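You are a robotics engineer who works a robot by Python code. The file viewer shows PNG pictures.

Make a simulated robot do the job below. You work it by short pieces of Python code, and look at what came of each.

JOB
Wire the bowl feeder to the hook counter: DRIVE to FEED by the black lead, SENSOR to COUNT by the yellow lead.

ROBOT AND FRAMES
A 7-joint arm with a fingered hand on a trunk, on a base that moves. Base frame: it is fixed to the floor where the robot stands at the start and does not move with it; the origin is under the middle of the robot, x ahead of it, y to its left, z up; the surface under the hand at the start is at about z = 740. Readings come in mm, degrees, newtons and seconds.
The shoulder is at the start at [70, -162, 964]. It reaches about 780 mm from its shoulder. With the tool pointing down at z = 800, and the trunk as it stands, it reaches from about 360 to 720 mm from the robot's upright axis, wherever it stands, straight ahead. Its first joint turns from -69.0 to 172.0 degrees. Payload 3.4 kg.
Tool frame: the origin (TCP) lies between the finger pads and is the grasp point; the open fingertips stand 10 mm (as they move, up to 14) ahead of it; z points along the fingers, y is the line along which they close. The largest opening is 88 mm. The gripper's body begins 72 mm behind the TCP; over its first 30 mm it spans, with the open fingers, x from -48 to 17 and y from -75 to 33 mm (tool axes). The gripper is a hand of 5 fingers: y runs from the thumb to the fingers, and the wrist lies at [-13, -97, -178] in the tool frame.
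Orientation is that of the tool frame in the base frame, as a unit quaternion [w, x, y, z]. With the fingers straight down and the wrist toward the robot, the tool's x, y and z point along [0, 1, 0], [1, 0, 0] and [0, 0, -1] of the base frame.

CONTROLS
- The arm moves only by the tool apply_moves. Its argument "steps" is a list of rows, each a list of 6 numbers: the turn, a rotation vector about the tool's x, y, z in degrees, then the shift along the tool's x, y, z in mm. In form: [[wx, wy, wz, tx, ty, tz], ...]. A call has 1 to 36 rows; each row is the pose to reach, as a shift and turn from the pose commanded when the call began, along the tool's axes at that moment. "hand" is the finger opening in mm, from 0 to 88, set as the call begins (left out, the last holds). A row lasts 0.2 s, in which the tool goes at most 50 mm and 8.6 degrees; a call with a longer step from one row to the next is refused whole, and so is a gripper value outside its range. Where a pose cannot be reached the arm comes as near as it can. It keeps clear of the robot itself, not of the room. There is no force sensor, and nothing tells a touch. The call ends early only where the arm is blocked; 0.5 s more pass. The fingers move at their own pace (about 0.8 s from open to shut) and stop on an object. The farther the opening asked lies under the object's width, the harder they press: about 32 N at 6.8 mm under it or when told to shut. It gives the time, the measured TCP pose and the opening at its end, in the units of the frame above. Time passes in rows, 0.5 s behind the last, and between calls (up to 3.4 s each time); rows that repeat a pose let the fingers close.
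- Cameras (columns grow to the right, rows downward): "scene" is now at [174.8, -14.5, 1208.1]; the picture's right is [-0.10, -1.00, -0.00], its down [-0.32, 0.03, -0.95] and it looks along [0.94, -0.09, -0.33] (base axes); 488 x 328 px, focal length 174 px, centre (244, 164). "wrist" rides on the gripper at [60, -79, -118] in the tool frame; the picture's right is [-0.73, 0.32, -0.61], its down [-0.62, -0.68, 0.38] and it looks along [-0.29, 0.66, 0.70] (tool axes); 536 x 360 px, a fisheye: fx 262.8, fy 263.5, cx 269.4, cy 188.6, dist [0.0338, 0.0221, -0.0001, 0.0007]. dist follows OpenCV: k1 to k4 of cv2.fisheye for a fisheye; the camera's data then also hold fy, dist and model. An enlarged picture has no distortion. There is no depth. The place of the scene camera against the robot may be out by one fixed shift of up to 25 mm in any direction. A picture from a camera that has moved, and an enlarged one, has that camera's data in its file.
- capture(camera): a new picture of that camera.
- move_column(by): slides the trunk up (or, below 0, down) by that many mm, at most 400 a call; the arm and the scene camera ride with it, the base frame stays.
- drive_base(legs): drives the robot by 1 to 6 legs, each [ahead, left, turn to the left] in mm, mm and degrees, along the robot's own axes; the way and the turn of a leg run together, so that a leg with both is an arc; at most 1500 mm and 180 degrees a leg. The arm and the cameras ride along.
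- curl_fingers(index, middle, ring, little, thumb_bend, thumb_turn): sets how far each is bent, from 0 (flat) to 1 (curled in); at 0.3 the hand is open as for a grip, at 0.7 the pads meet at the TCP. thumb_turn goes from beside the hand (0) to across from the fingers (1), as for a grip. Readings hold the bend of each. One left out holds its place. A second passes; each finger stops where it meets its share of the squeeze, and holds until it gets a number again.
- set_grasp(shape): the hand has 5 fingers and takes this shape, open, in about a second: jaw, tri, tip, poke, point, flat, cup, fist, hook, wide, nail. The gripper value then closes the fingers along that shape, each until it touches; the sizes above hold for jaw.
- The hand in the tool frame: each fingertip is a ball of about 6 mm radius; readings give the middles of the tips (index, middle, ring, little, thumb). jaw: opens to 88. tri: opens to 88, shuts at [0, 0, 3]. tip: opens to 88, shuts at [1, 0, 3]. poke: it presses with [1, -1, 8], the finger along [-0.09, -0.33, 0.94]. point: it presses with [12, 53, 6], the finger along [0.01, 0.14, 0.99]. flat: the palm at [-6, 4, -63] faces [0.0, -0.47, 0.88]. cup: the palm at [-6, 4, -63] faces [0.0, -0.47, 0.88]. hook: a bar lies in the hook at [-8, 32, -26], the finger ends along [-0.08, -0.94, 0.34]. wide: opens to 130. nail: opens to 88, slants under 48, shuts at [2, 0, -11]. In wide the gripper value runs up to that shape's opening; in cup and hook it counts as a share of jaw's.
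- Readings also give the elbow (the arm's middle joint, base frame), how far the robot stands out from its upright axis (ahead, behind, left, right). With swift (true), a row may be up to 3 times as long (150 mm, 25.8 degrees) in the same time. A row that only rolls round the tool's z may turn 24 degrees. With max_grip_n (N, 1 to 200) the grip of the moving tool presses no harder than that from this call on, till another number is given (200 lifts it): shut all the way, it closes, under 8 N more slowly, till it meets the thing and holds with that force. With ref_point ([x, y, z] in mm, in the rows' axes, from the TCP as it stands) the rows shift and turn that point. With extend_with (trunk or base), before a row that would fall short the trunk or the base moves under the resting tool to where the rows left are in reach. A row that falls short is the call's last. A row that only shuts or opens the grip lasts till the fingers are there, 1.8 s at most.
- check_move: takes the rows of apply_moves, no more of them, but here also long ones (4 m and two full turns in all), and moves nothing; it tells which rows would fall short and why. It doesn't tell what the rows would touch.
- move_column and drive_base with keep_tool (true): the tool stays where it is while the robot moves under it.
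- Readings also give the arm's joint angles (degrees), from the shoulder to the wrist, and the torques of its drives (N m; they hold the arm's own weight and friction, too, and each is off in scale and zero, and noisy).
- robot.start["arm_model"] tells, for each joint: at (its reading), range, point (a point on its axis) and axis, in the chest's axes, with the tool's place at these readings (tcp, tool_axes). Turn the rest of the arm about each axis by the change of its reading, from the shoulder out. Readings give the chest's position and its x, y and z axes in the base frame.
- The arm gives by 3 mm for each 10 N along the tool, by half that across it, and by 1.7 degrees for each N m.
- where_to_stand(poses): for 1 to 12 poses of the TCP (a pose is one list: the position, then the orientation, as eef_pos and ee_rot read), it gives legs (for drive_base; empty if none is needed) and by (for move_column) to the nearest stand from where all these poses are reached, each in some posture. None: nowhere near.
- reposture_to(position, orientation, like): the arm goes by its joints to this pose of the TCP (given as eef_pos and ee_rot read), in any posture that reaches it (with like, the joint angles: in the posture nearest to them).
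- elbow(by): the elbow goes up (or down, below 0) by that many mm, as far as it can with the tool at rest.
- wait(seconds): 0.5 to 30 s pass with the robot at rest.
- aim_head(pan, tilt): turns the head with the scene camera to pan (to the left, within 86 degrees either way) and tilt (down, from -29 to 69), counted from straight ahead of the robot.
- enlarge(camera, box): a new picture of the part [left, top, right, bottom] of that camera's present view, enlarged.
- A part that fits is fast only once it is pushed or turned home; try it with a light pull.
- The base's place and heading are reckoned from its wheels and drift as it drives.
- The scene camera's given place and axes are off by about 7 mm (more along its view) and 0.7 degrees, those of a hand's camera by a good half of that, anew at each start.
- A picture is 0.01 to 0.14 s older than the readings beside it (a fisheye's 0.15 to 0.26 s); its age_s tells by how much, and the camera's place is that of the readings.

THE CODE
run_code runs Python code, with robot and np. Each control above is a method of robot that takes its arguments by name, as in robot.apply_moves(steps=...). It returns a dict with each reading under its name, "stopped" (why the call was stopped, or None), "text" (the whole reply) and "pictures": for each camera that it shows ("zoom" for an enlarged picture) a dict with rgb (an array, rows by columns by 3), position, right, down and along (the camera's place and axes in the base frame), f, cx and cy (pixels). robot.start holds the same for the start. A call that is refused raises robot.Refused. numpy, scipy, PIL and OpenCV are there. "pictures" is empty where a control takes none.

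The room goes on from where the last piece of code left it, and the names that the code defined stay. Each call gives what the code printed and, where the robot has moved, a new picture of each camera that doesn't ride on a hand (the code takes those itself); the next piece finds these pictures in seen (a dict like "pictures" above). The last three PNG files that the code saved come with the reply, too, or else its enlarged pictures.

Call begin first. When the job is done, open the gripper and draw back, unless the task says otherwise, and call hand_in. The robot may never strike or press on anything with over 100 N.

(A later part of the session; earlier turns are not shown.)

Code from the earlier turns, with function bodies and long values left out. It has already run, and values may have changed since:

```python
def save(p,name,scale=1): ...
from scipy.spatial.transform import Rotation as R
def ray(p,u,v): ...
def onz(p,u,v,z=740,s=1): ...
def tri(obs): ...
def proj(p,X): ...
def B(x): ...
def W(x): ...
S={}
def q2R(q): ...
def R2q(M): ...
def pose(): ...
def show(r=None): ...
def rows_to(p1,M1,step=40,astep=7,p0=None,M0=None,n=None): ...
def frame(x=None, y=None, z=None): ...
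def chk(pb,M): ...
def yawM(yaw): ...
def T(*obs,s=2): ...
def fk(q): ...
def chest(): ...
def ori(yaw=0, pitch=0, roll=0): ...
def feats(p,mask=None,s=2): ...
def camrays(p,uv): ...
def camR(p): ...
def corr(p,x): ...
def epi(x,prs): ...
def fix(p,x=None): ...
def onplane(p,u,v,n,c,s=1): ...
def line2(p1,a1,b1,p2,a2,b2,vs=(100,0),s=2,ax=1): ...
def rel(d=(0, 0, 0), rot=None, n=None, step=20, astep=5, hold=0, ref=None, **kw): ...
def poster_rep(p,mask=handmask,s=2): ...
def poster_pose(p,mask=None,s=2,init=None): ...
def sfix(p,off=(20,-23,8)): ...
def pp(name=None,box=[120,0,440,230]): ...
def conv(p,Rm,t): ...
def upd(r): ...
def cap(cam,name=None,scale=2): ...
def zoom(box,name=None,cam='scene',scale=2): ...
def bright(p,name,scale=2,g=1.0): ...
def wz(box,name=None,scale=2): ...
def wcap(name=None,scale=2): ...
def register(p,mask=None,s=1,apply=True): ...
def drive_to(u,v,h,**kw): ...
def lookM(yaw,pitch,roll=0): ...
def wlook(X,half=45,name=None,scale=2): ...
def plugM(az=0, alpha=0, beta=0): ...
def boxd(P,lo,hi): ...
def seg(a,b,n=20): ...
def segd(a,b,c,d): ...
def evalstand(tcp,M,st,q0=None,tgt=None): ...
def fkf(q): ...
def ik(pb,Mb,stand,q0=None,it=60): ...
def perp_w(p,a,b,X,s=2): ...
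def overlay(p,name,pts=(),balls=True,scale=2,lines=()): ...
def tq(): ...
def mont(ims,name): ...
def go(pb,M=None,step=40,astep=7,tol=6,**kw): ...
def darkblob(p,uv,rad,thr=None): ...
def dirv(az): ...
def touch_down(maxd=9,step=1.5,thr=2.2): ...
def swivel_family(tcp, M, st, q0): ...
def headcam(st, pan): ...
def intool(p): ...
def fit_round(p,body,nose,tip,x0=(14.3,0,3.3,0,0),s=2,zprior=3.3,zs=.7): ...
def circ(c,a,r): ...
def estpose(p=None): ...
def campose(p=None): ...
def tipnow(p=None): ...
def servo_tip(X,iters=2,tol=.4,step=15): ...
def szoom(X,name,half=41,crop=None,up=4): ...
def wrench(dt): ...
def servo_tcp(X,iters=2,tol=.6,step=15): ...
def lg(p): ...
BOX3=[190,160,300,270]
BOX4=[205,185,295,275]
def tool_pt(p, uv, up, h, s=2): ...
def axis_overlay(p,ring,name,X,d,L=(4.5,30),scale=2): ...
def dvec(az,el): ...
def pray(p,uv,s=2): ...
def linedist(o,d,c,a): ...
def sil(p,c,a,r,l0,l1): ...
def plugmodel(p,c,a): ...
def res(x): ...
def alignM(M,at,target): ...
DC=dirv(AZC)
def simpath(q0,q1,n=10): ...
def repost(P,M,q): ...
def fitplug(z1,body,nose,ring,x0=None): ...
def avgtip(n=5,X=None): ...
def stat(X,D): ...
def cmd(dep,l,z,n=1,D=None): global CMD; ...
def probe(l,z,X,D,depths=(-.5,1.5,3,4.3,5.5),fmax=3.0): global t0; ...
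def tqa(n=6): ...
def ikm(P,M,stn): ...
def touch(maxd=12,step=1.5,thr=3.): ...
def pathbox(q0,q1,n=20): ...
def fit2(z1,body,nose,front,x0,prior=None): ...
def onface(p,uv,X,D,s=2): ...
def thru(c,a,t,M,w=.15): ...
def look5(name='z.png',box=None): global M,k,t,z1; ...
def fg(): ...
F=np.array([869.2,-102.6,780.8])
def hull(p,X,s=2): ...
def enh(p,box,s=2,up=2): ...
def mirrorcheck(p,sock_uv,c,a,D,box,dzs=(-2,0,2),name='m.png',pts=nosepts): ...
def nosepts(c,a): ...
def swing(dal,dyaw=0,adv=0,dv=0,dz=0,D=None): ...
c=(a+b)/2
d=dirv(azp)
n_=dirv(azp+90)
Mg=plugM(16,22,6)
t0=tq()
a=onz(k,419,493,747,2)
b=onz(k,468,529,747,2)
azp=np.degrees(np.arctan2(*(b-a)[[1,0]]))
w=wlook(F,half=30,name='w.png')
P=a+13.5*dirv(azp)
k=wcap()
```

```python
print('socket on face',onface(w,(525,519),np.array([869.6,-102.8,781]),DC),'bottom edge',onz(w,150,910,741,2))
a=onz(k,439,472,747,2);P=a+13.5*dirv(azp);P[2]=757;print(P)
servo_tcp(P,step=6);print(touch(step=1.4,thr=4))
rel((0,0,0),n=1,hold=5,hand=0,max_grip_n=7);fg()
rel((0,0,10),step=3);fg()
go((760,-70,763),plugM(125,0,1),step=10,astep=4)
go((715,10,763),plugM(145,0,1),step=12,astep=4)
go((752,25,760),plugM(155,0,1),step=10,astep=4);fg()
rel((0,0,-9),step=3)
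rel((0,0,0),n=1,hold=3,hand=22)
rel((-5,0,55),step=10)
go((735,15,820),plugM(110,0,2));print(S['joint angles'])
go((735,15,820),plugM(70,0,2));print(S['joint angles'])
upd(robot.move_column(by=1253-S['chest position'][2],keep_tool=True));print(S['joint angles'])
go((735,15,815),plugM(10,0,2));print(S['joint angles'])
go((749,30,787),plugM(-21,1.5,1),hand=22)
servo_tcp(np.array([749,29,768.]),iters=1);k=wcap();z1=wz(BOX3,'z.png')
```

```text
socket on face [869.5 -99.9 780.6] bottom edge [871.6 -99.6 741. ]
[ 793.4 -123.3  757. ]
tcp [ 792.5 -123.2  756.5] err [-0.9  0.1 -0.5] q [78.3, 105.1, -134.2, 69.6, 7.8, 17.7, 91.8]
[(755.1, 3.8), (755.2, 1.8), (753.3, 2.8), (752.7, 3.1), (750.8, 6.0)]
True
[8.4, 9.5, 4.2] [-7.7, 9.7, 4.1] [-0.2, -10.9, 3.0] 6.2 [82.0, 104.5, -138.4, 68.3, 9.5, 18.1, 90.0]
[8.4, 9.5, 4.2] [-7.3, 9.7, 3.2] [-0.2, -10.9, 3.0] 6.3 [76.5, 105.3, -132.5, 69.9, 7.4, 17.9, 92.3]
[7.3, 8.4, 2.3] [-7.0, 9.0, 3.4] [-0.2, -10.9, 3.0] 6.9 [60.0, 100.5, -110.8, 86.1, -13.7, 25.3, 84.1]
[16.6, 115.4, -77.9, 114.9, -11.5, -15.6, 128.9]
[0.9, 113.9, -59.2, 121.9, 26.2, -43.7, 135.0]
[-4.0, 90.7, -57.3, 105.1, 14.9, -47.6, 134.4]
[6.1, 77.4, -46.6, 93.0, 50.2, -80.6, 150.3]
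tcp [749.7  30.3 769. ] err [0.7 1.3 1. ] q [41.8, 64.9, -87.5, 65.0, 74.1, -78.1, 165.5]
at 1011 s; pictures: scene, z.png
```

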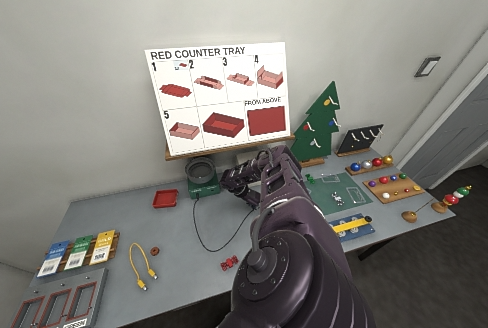

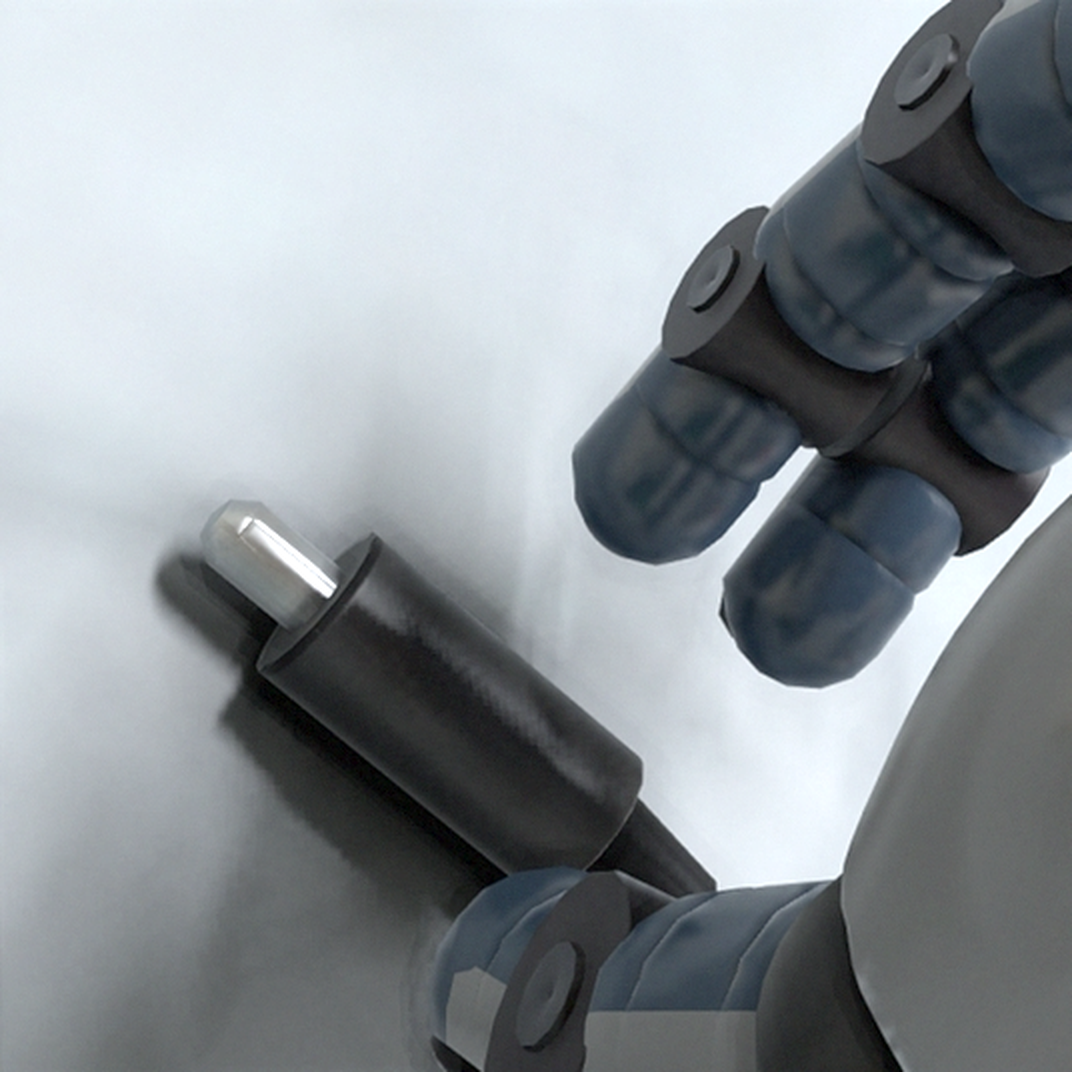

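```python
b=onz(z1,318,600,747,2);a2=(onz(z1,641,760,747,2)+onz(z1,520,885,747,2))/2
azp=np.degrees(np.arctan2(*(b-a2)[[1,0]]));d=dirv(azp);print(b,azp)
P=b-14.6*d;P[2]=757
go(P+[0,0,6],plugM(azp+4,1,1));servo_tcp(P,step=6);print(touch(step=1.4,thr=5,maxd=14))
rel((0,0,0),n=1,hold=4,hand=0,max_grip_n=7);fg()
rel((0,0,12),step=3);fg()
z0=wz(BOX4)
go((770,-30,772),plugM(-8,2,-3),step=12,astep=5);fg()
TIP=np.array([23.6,.8,2]);Mi=plugM(8,4,-8);F=np.array([869.6,-102.9,780.8])
go(F-50*DC-Mi@TIP,Mi,step=12,astep=5);fg()
OBS=[]
def sockobs(half=45):
    w=wlook(F,half=half);w['cp']=campose(w if False else None);w['q']=pose();OBS.append(w);return w
sockobs();rel(14*DC,n=2);sockobs();rel(12*DC,n=2);sockobs()
k=wcap();z1=wz(BOX4,'z.png');t,M=campose(k);mont([w['rgb'] for w in OBS],'m.png');fg()
```

```text
[764.7  16.9 747. ] -25.2809521277853
tcp [752.8  23.  757.3] err [ 1.2 -0.1  0.3] q [40.3, 63.3, -87.1, 60.5, 74.8, -75.9, 162.0]
[(756.4, 0.4), (754.0, 1.6), (753.7, 1.9), (751.8, 0.4), (751.1, 1.3), (749.6, 2.9), (749.1, 6.1)]
True
[6.9, 10.0, 2.5] [-7.7, 9.3, 2.6] [0.1, -11.7, 3.2] 8.7 [39.6, 61.7, -86.9, 57.6, 74.9, -75.0, 161.0]
[6.7, 11.2, 3.4] [-7.9, 9.4, 2.8] [0.1, -11.7, 3.2] 7.1 [40.2, 63.5, -86.6, 60.9, 74.5, -76.3, 162.2]
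[7.6, 10.5, 4.3] [-7.9, 9.4, 2.8] [-0.7, -11.3, 2.5] 7.1 [38.8, 68.5, -89.0, 63.3, 66.6, -72.4, 153.8]
[7.6, 10.5, 4.3] [-7.9, 9.4, 2.8] [-0.7, -11.3, 2.5] 7.1 [33.5, 73.2, -92.0, 61.4, 54.8, -59.8, 146.8]
[7.5, 6.3, 1.6] [-8.3, 5.1, 0.8] [0.4, -2.4, -0.1] 6.0 [38.3, 69.3, -96.2, 51.7, 59.6, -57.6, 140.2]
at 1028 s; pictures: scene, z.png, m.png
```

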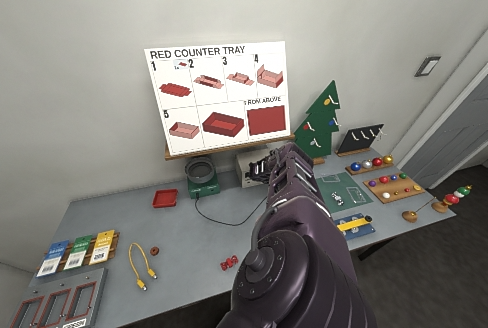

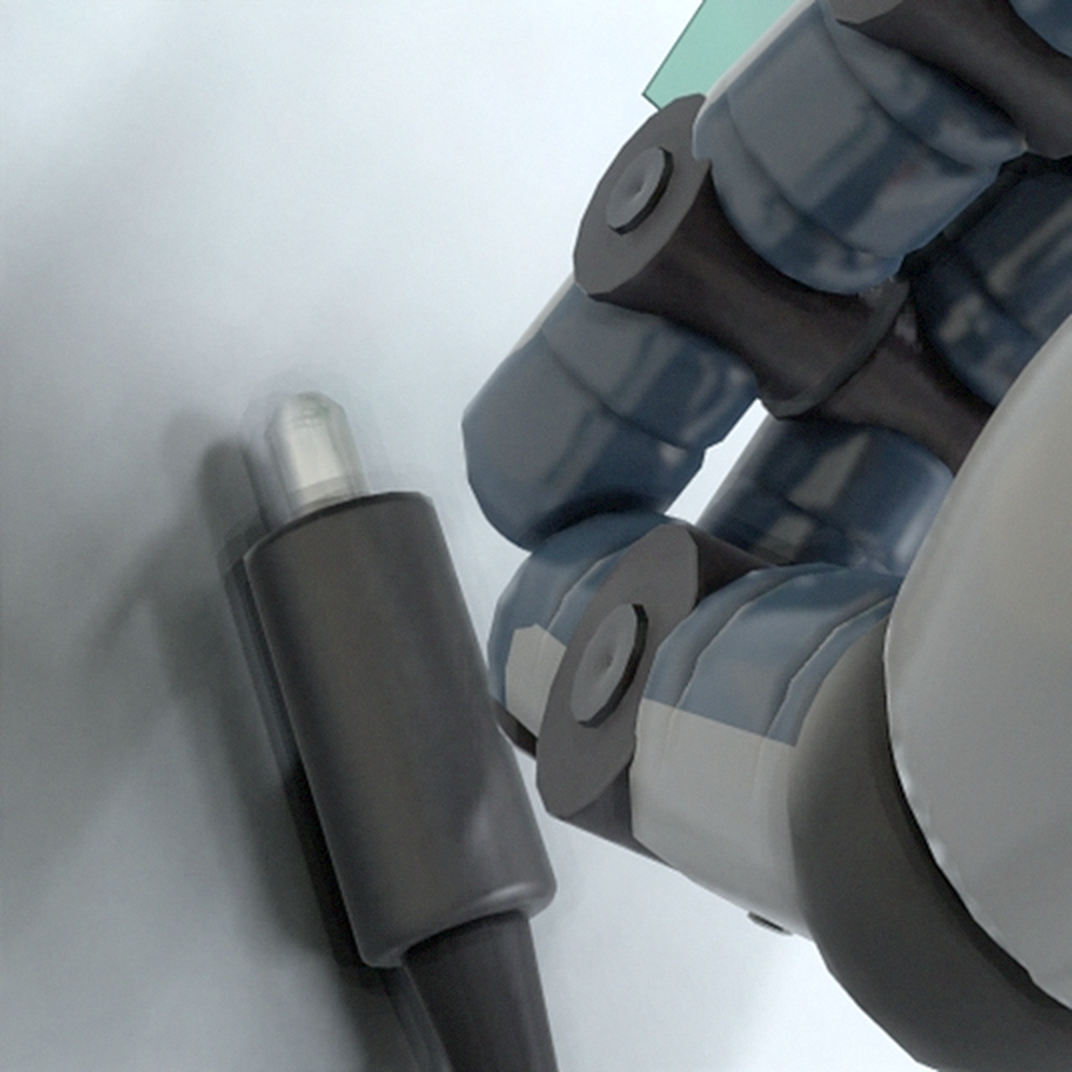

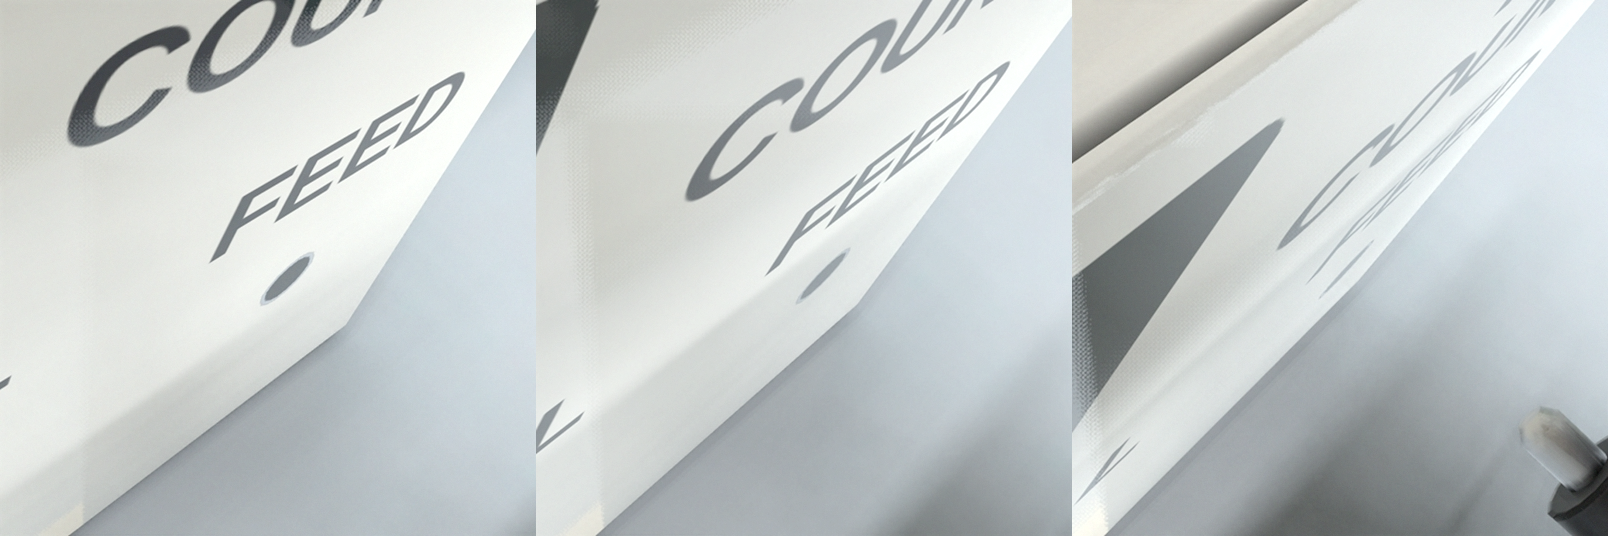

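```python
bright(z0,'z0.png',2)
b=onz(z1,338,522,747,2);a=onz(z1,458,930,747,2);azp=np.degrees(np.arctan2(*(b-a)[[1,0]]));print(a,b,azp)
c=(a+b)/2;d=dirv(azp);n_=dirv(azp+90)
rel((-35,0,35),hand=22)
def roll_clear(c,azp):
    d=dirv(azp);n_=dirv(azp+90)
    go((785,-100,820),plugM(16,15,6))
    upd(robot.move_column(by=1165-S['chest position'][2],keep_tool=True))
    upd(robot.set_grasp(shape='tip'))
    Mg=plugM(16,22,6);P=c+18.5*n_+1*d;P[2]=775;print(P)
    go(P-[20,0,-15],Mg,hand=0,max_grip_n=4);go(P-[4,0,-2],Mg);servo_tcp(P,iters=1);rel((0,0,-5),n=1);t0=tq()
    for i in range(3):
        rel((0,0,-min(6.5,pose()[0][2]-751.5)),n=1);Fw=wrench(tq()-t0);print(pose()[0].round(1),Fw.round(1))
        if Fw[2]>5 or Fw[0]<-5: break
    if pose()[0][2]<754:
        rel(-14*dirv(50),step=4);rel(-20*dirv(35),step=4);rel(-20*dirv(22),step=4)
        rel((3,3,45),step=12)
        go((770,-115,830),plugM(40,10,3))
        upd(robot.move_column(by=-35,keep_tool=True))
        go((775,-115,820),plugM(105,0,0));print(S['joint angles'])
        upd(robot.set_grasp(shape='tri'))
        go((795,-120,780),plugM(115,0,0),hand=23,max_grip_n=7)
roll_clear(c,azp)
k=wcap('k1.png');show()
```

```text
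[ 813.5 -108.6  747. ] [ 833.7 -125.5  747. ] -40.068025832369166
[ 836.3 -103.5  775. ]
tcp [ 837.4 -104.3  775.5] err [ 1.1 -0.7  0.5] q [37.0, 92.5, -93.8, 79.4, 44.7, -38.0, 158.7]
[ 837.1 -102.1  764. ] [-0.   0.3 -0.4]
[ 836.2 -102.   756. ] [ 0.6 -0.1 -1.4]
[ 836.8 -102.9  753.5] [-1.   0.5  1.7]
[45.9, 115.3, -103.3, 89.0, 6.8, 7.7, 103.2]
t 1055.3 tcp(bench) [ 796.3 -118.8  780.4] x [-0.42  0.91 -0.  ] y [0.91 0.42 0.  ] z [ 0. -0. -1.] w 24.1 stopped None
  joints [61.0, 106.6, -117.6, 73.3, 7.5, 19.2, 92.4] elbow [ 526.6 -128.3 1141.6] robot [190.4 188.7] 45.79 chest z 1124.0999999999997
at 1055 s; pictures: scene, z0.png, k1.png
```

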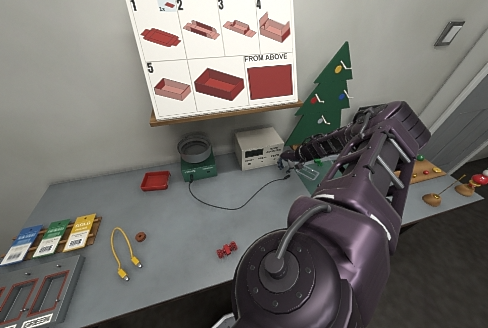

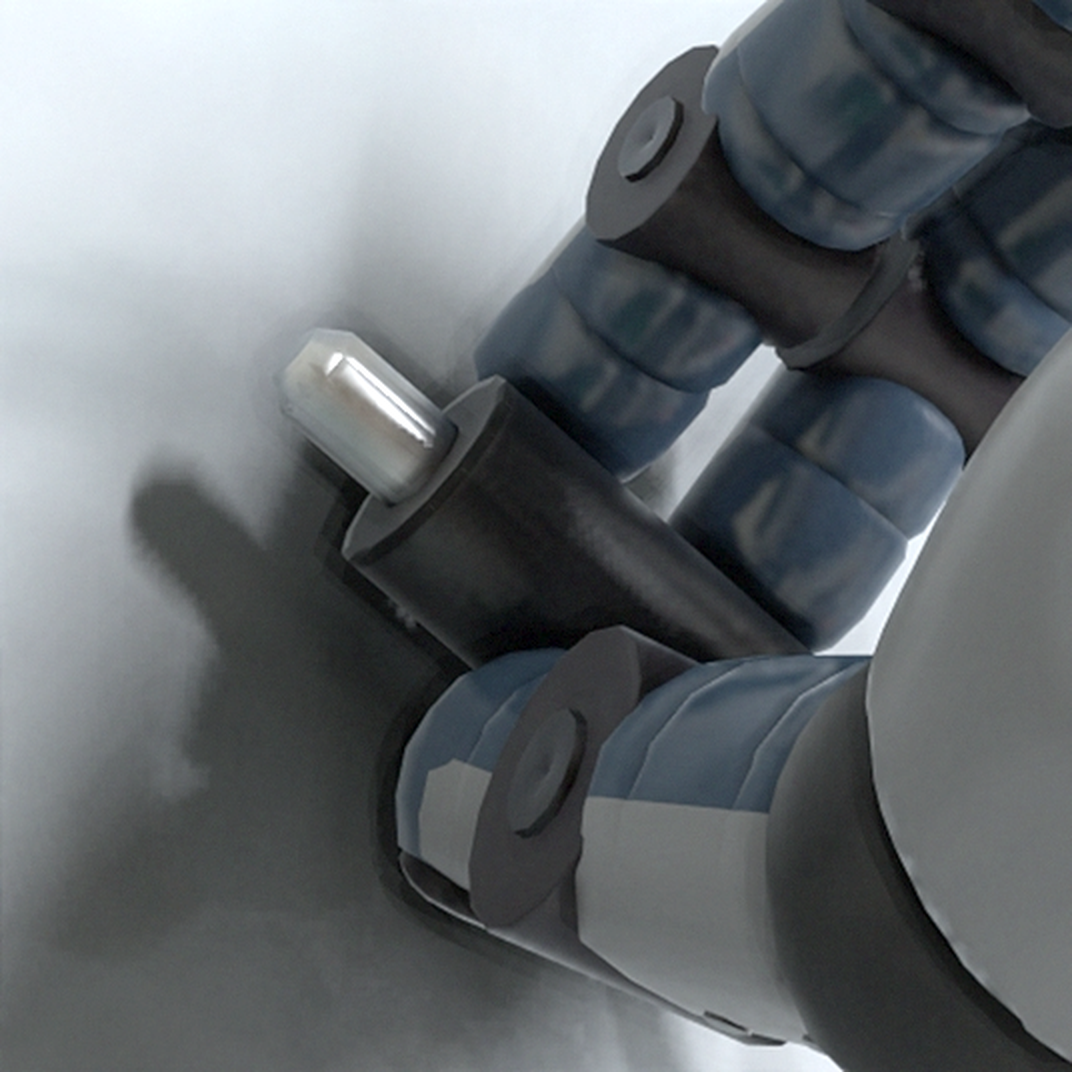

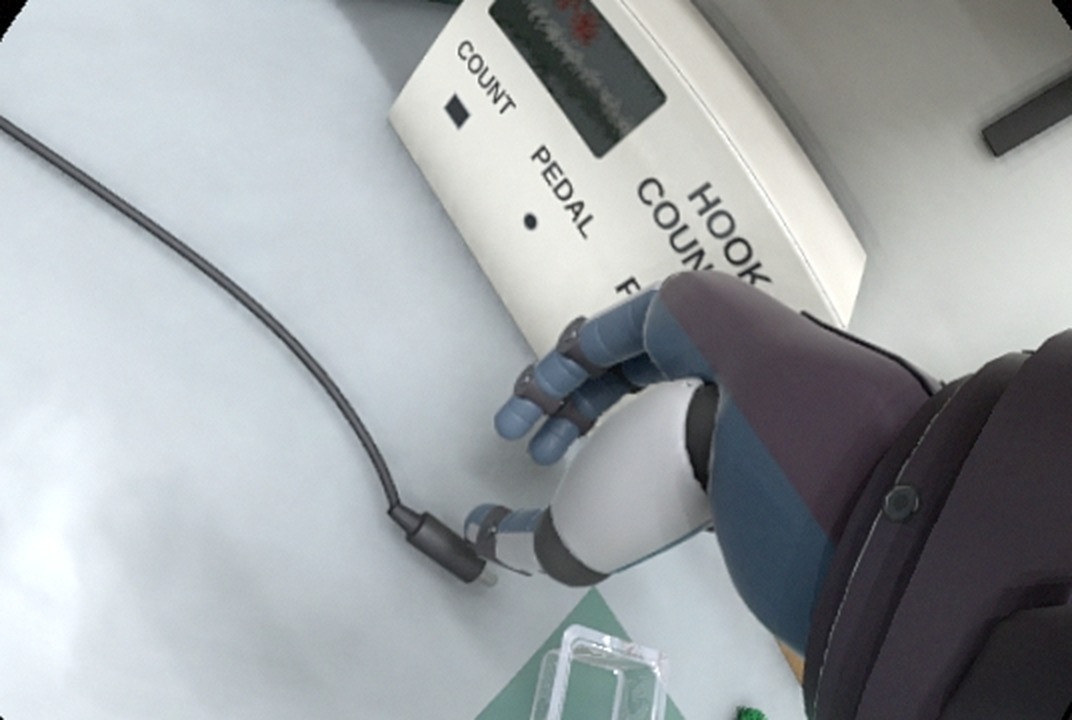

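```python
a=onz(k,416,527,747,2);b=onz(k,474,572,747,2);azp=np.degrees(np.arctan2(*(b-a)[[1,0]]));print(a,b,azp)
rel((-15,0,15));upd(robot.set_grasp(shape='nail'))
Mg=plugM(azp+180,0,0);P=a+13*dirv(azp)-Mg@[2,0,0];P[2]=750
go(P+[0,0,12],Mg,hand=23,max_grip_n=5);fg();servo_tcp(P,step=6)
def touchn(maxd=20,step=1.5,thr=3.,zmax=742):
    t0=tq();out=[]
    for i in range(int(maxd/step)):
        rel((0,0,-step),n=1);F_=wrench(tq()-t0);out.append((round(float(pose()[0][2]),1),round(float(F_[2]),1)))
        if F_[2]>thr+3 or (F_[2]>thr and pose()[0][2]<zmax): print(out);return True
    print(out);return False
rel((0,0,-6),step=3);print(touchn(thr=3.5));fg()
BOXN=[215,185,305,275];zA=wz(BOXN)
rel((0,0,0),n=1,hold=5,hand=0,max_grip_n=5);fg()
rel((0,0,9),step=4);fg()
zB=wz(BOXN)
upd(robot.wait(seconds=8));fg();zC=wz(BOXN)
mont([zA['rgb'],zB['rgb'],zC['rgb']],'m.png')
s1=szoom(P,'s.png',half=20,up=2)
```

```text
[ 774.1 -117.   747. ] [ 783.3 -140.9  747. ] -68.98397178916831
[1.3, 28.3, -10.8] [-7.7, -2.9, -39.7] [1.0, -29.3, -10.1] 47.0 [69.1, 108.0, -126.6, 74.2, 12.1, 16.4, 88.6]
tcp [ 778.3 -131.   751.9] err [-1.2 -0.   1.9] q [74.0, 107.2, -131.7, 73.4, 14.0, 15.7, 85.9]
[(744.1, -0.4), (741.1, 0.5), (741.4, 2.0), (739.8, 2.1), (737.8, 1.8), (736.0, 2.7), (736.2, 3.7)]
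True
[2.0, 17.8, -11.2] [-6.7, -3.3, -38.9] [0.6, -17.7, -12.1] 23.8 [82.4, 105.6, -140.8, 70.1, 17.1, 16.4, 82.6]
[3.1, 8.0, -10.8] [-7.5, -3.2, -46.0] [1.6, -12.6, -12.2] 8.5 [82.5, 105.6, -140.8, 70.2, 17.1, 16.4, 82.5]
[3.1, 8.0, -10.8] [-7.0, -2.5, -47.1] [1.6, -12.6, -12.2] 7.6 [77.7, 106.5, -135.8, 72.0, 15.7, 16.0, 84.0]
[2.1, 8.6, -9.5] [-7.0, -2.5, -47.1] [2.2, -12.8, -10.5] 6.4 [77.7, 106.5, -135.8, 72.0, 15.8, 16.0, 84.0]
at 1076 s; pictures: scene, m.png, s.png
```

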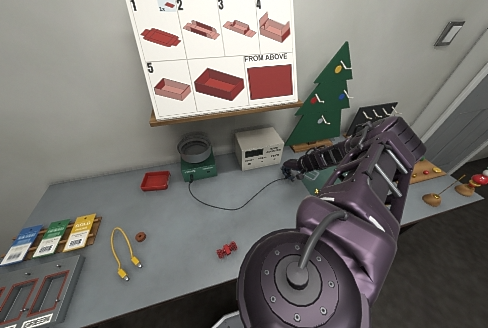

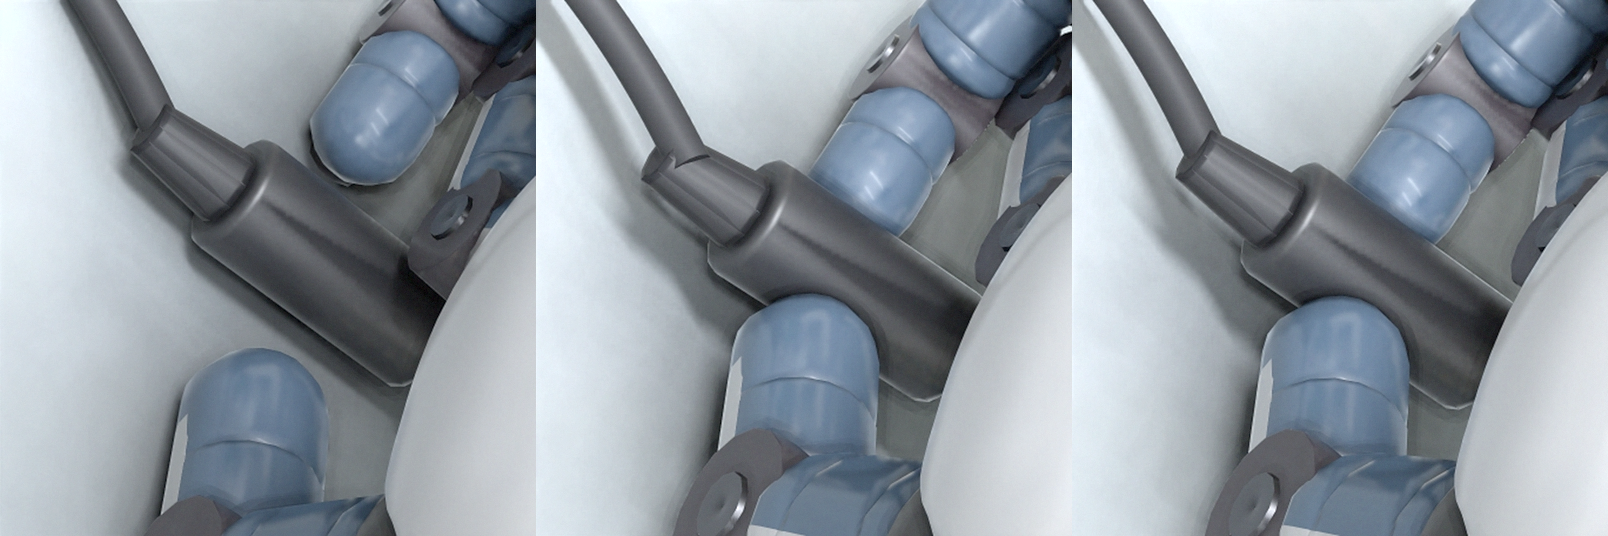

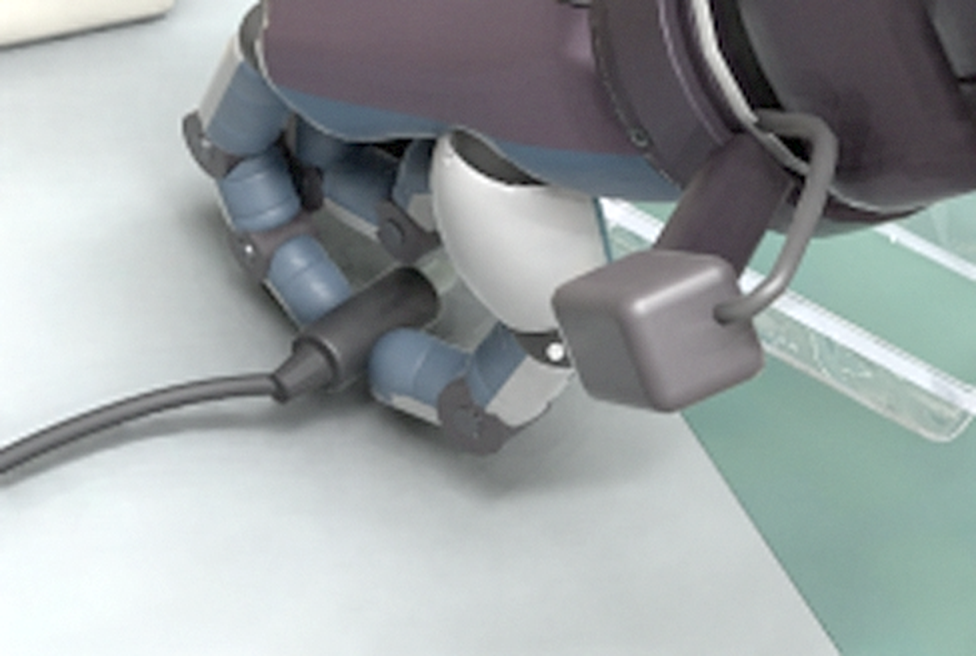

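```python
ims=[]
def snap(): fg();ims.append(wz(BOXN)['rgb'])
go((765,-75,745),plugM(150,0,0),step=8,astep=4);go((760,-65,745),plugM(172,0,0),step=8,astep=4);snap()
upd(robot.wait(seconds=8));snap()
rel((0,0,0),n=1,hold=3,hand=0,max_grip_n=9);upd(robot.wait(seconds=4));snap()
mont(ims,'m.png')
```

```text
[2.1, 8.6, -9.5] [-7.0, -2.5, -47.1] [2.2, -12.8, -10.5] 6.4 [80.1, 92.0, -145.2, 54.0, 6.0, 58.1, 52.6]
[3.6, 6.7, -9.5] [-7.0, -2.5, -47.1] [2.2, -12.8, -10.5] 6.8 [80.1, 92.0, -145.2, 54.0, 6.0, 58.1, 52.6]
[4.8, 7.0, -10.9] [-7.1, -2.2, -49.5] [3.8, -12.4, -10.9] 6.2 [80.1, 92.0, -145.2, 54.0, 6.0, 58.1, 52.6]
at 1093 s; pictures: scene, m.png
```

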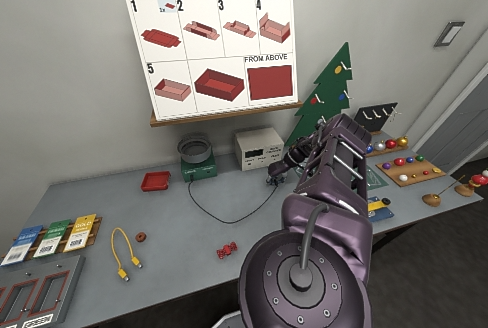

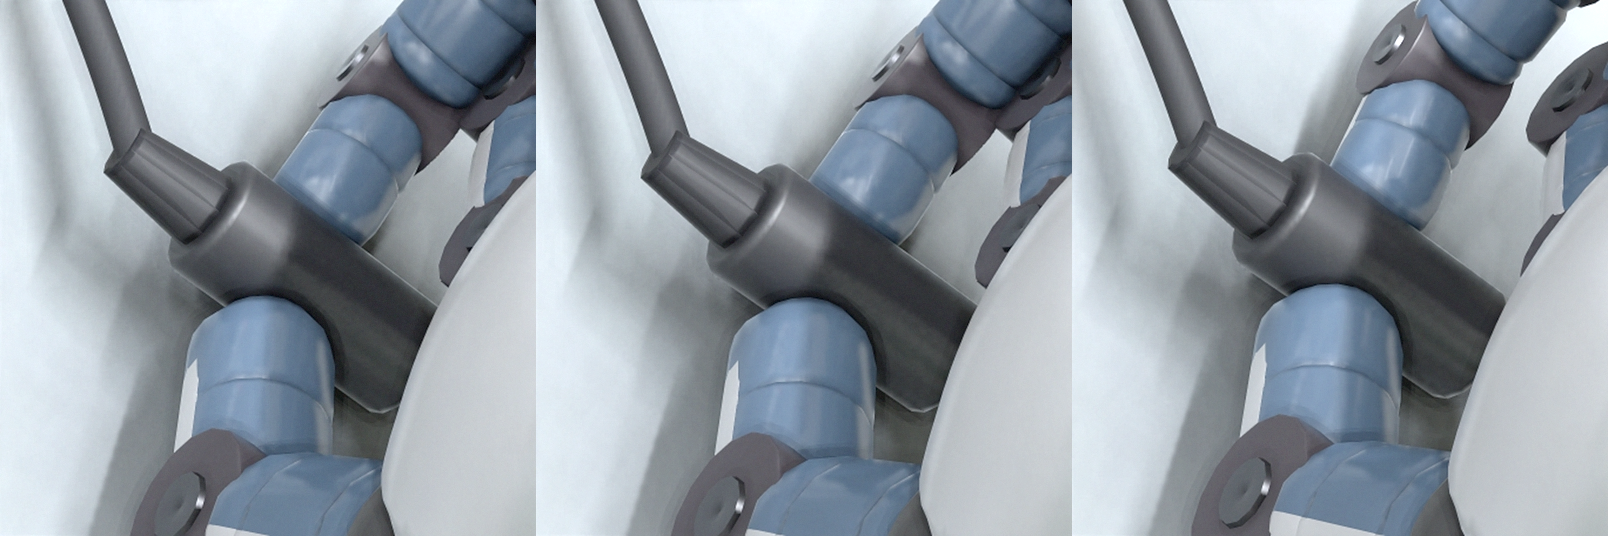

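```python
ims=[]
rel((0,0,0),n=1,hold=2,hand=0,max_grip_n=6)
go((745,-20,746),plugM(155,0,0),step=10,astep=4);go((720,15,746),plugM(150,0,0),step=10,astep=4);go((752,25,744),plugM(153,0,0),step=10,astep=4);fg()
rel((0,0,-4),n=1);print(touchn(thr=2.5,step=1.2,maxd=8,zmax=739));snap();t0=tq()
for i in range(4):
    p,M=pose();rv=R.from_matrix(plugM(153,4*(i+1),0)@plugM(153,4*i,0).T).as_rotvec(degrees=True)
    rel((0,0,0),rot=rv,ref=p+M@[2,0,-11],astep=2.5);Fw=wrench(tq()-t0);print(4*(i+1),Fw.round(1),S['joint angles'])
    if Fw[2]>6: break
snap()
rel((0,0,12),step=4);upd(robot.wait(seconds=5));snap()
mont(ims,'m.png');s1=szoom(pose()[0],'s.png',half=20,up=2)
```

```text
[2.5, 6.7, -10.9] [-7.1, -2.2, -49.5] [2.6, -13.4, -11.1] 6.8 [70.4, 99.1, -123.3, 84.5, -6.0, 23.0, 76.7]
[(738.5, 3.6)]
True
[2.5, 6.7, -10.9] [-7.1, -2.2, -49.5] [2.6, -13.4, -11.1] 6.8 [71.7, 98.4, -125.5, 83.8, -3.4, 22.9, 74.3]
4 [ 0.8  0.9 -2.7] [70.7, 96.7, -125.2, 79.9, -2.8, 28.6, 77.0]
8 [ 0.5  0.9 -1.7] [70.1, 94.9, -125.9, 75.9, -0.8, 34.5, 78.3]
12 [ 0.9  2.2 -3.5] [69.3, 92.5, -126.8, 71.4, 1.4, 40.2, 79.8]
16 [ 0.7  2.4 -4.1] [68.0, 90.0, -128.0, 66.3, 5.0, 46.6, 80.3]
[2.5, 6.7, -10.9] [-7.1, -2.2, -49.5] [2.6, -13.4, -11.1] 6.7 [68.0, 90.0, -128.0, 66.3, 5.0, 46.6, 80.3]
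[3.9, 7.0, -9.8] [-7.1, -2.2, -49.5] [2.2, -11.6, -10.7] 6.1 [69.4, 92.4, -125.5, 68.6, -0.8, 46.1, 84.4]
at 1110 s; pictures: scene, m.png, s.png
```

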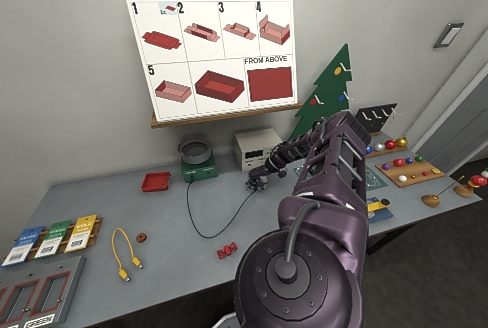

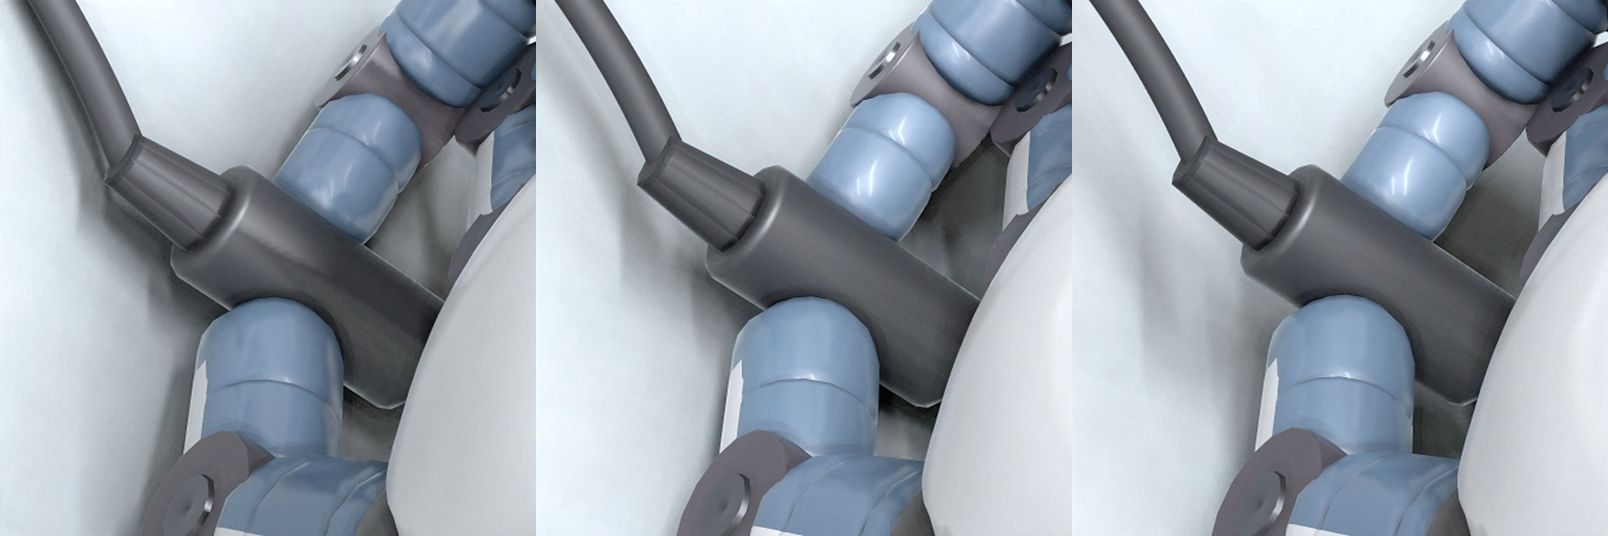

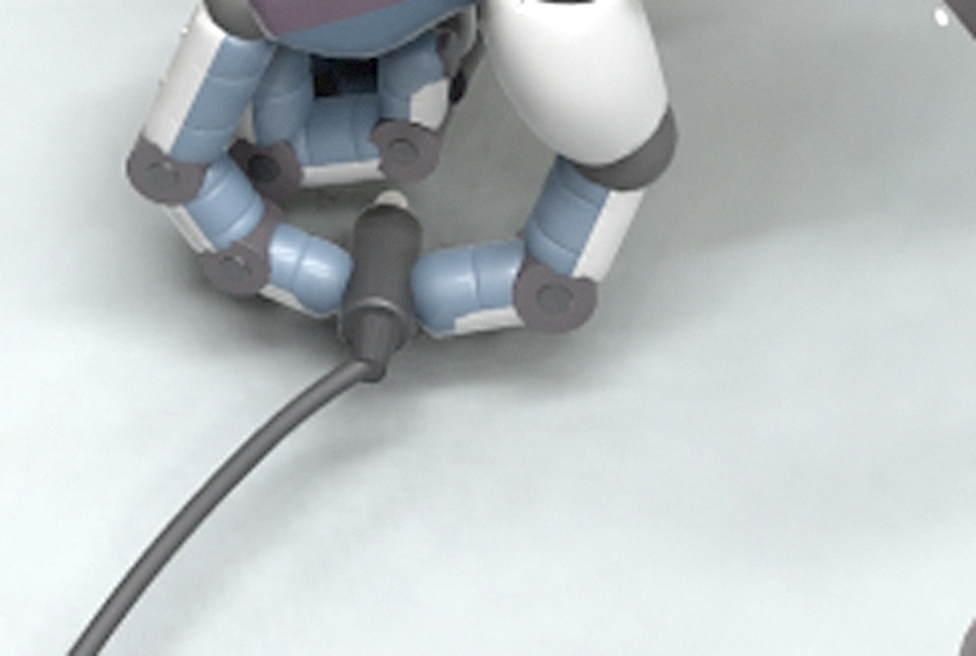

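```python
ims=[]
rel((0,0,-10),step=4);print(touchn(thr=4,step=1.2,maxd=10,zmax=738.5));snap()
rel((0,0,0),n=1,hold=4,hand=20);upd(robot.wait(seconds=.5))
rel((0,0,3),n=1);print(touchn(thr=4,step=1.2,maxd=10,zmax=738.5));snap()
rel((0,0,0),n=1,hold=5,hand=0,max_grip_n=6);snap()
mont(ims,'m.png');ims=[]
rel((0,0,12),step=4);snap();upd(robot.wait(seconds=8));snap()
mont(ims,'m2.png');s1=szoom(pose()[0],'s.png',half=20,up=2)
```

```text
[(739.3, -1.0), (737.1, -0.2), (736.7, 0.1), (736.7, 1.8), (736.3, 3.2), (735.1, 5.2)]
True
[3.9, 7.0, -9.8] [-7.1, -2.2, -49.5] [3.7, -12.6, -12.6] 6.9 [66.6, 88.8, -128.2, 65.3, 7.4, 46.9, 78.6]
[(736.1, 1.1), (735.7, 2.9), (734.4, 7.7)]
True
[2.1, 15.9, -11.0] [-7.8, -3.4, -39.9] [2.1, -16.2, -12.0] 21.0 [66.5, 89.0, -128.0, 65.4, 7.0, 46.8, 78.8]
[2.6, 8.0, -11.1] [-7.8, -3.0, -45.6] [1.7, -13.4, -13.1] 8.3 [66.4, 88.9, -128.0, 65.5, 7.5, 46.7, 78.5]
[3.0, 8.1, -10.2] [-7.8, -3.0, -45.6] [1.5, -12.2, -11.1] 7.3 [67.9, 91.1, -126.1, 67.5, 2.3, 46.3, 82.2]
[3.0, 8.1, -10.2] [-7.2, -3.4, -44.6] [3.3, -13.0, -13.2] 7.4 [67.9, 91.1, -126.1, 67.4, 2.4, 46.3, 82.2]
at 1132 s; pictures: scene, m.png, m2.png, s.png
```

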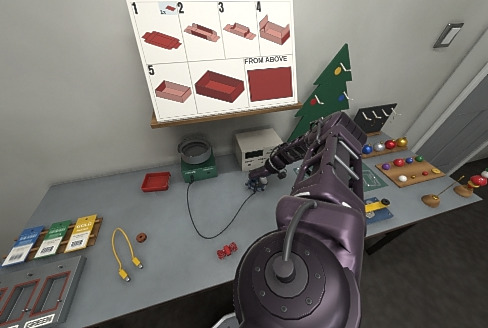

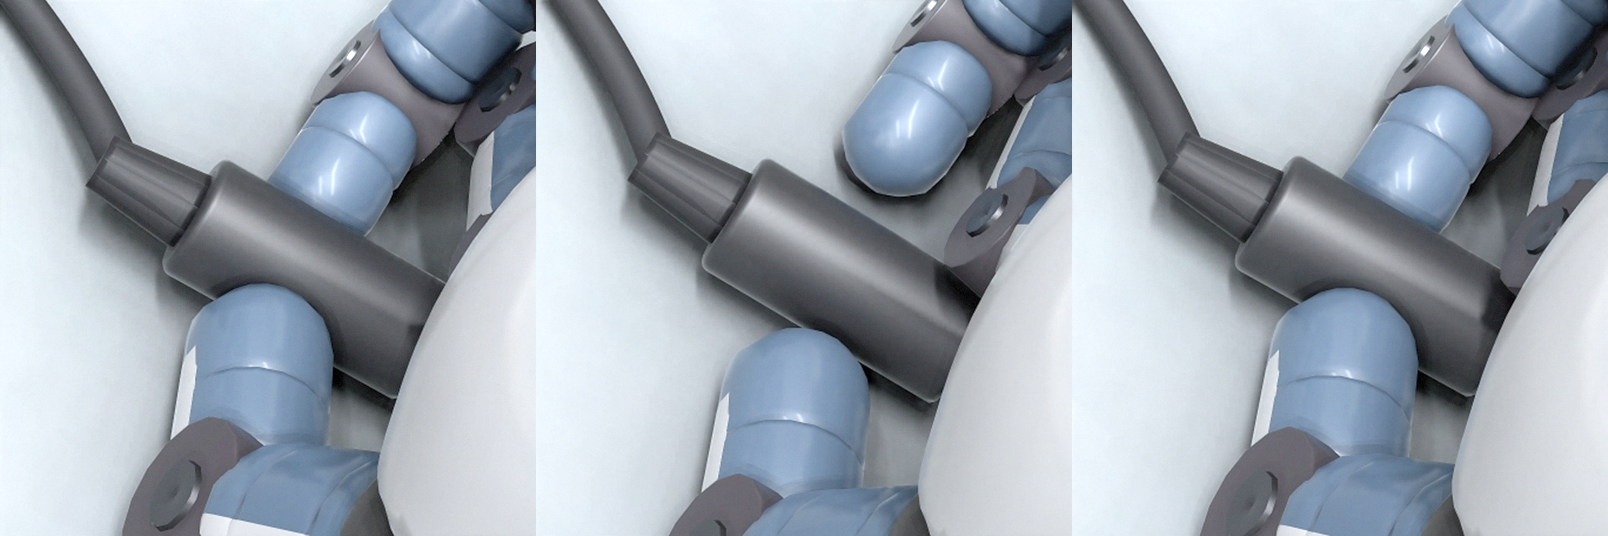

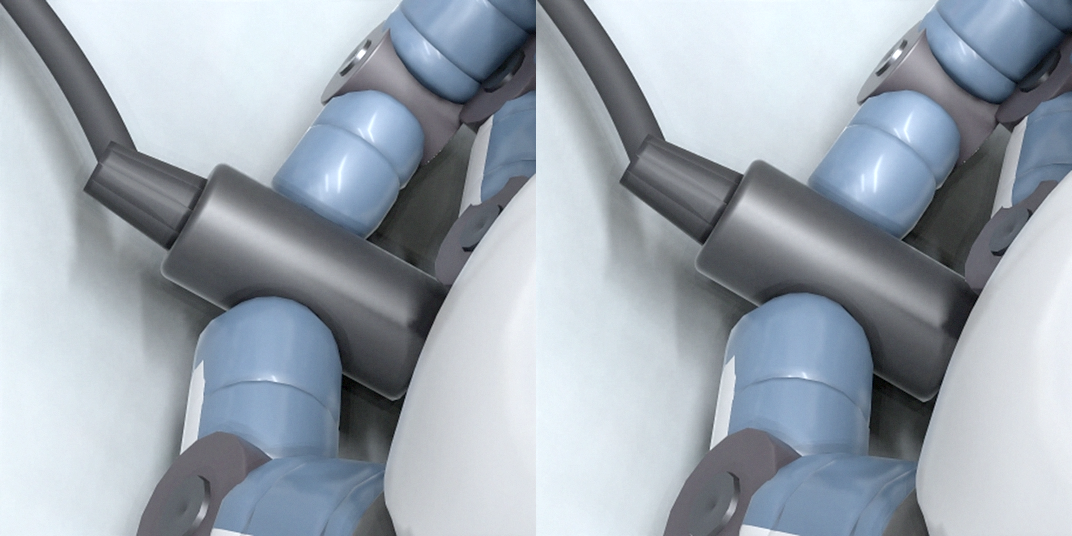

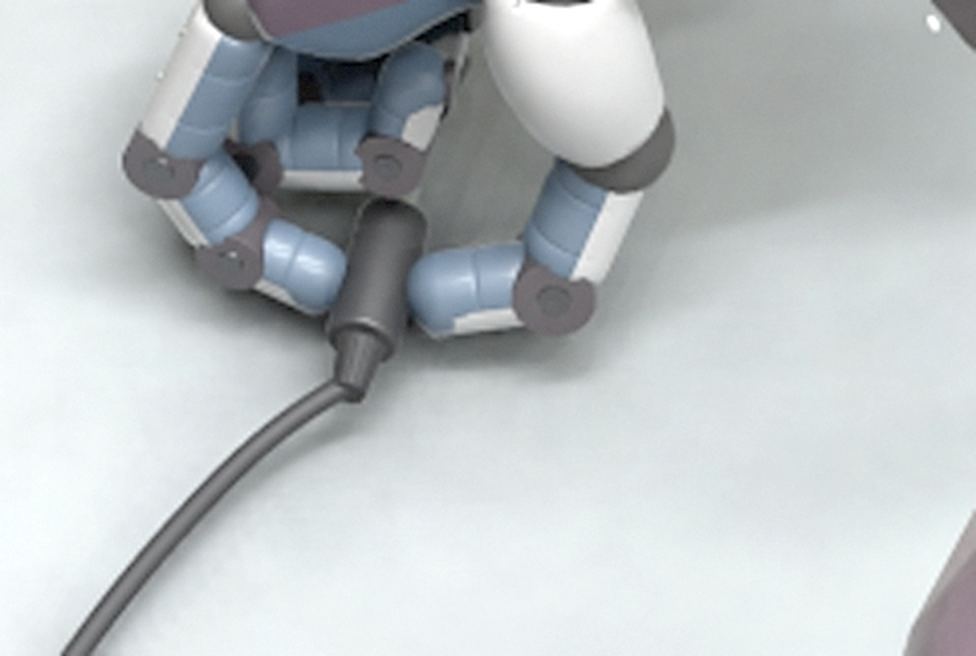

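```python
rel((0,0,-10),step=4)
rel((0,0,0),n=1,hold=4,hand=24)
rel((-5,0,65),step=10)
go((735,15,820),plugM(110,0,2));print(S['joint angles'])
go((735,15,820),plugM(70,0,2));print(S['joint angles'])
upd(robot.move_column(by=1240-S['chest position'][2],keep_tool=True));print(S['joint angles'])
go((735,15,805),plugM(10,0,2));print(S['joint angles'])
go((745,30,775),plugM(-21,1.5,0))
servo_tcp(np.array([747,29,757.]),iters=1);k=wcap();z1=wz(BOX3,'z.png')
```

```text
[11.0, 115.4, -74.5, 114.0, -19.1, -15.9, 137.9]
[-9.3, 116.7, -54.1, 121.6, 22.5, -40.9, 143.4]
[-12.6, 93.2, -49.5, 106.9, 15.6, -47.3, 136.1]
[6.0, 77.6, -46.5, 93.1, 50.0, -81.1, 150.3]
tcp [745.9  30.3 757.3] err [-1.1  1.3  0.3] q [43.7, 64.9, -90.9, 65.8, 74.9, -78.0, 166.5]
at 1148 s; pictures: scene, z.png
```

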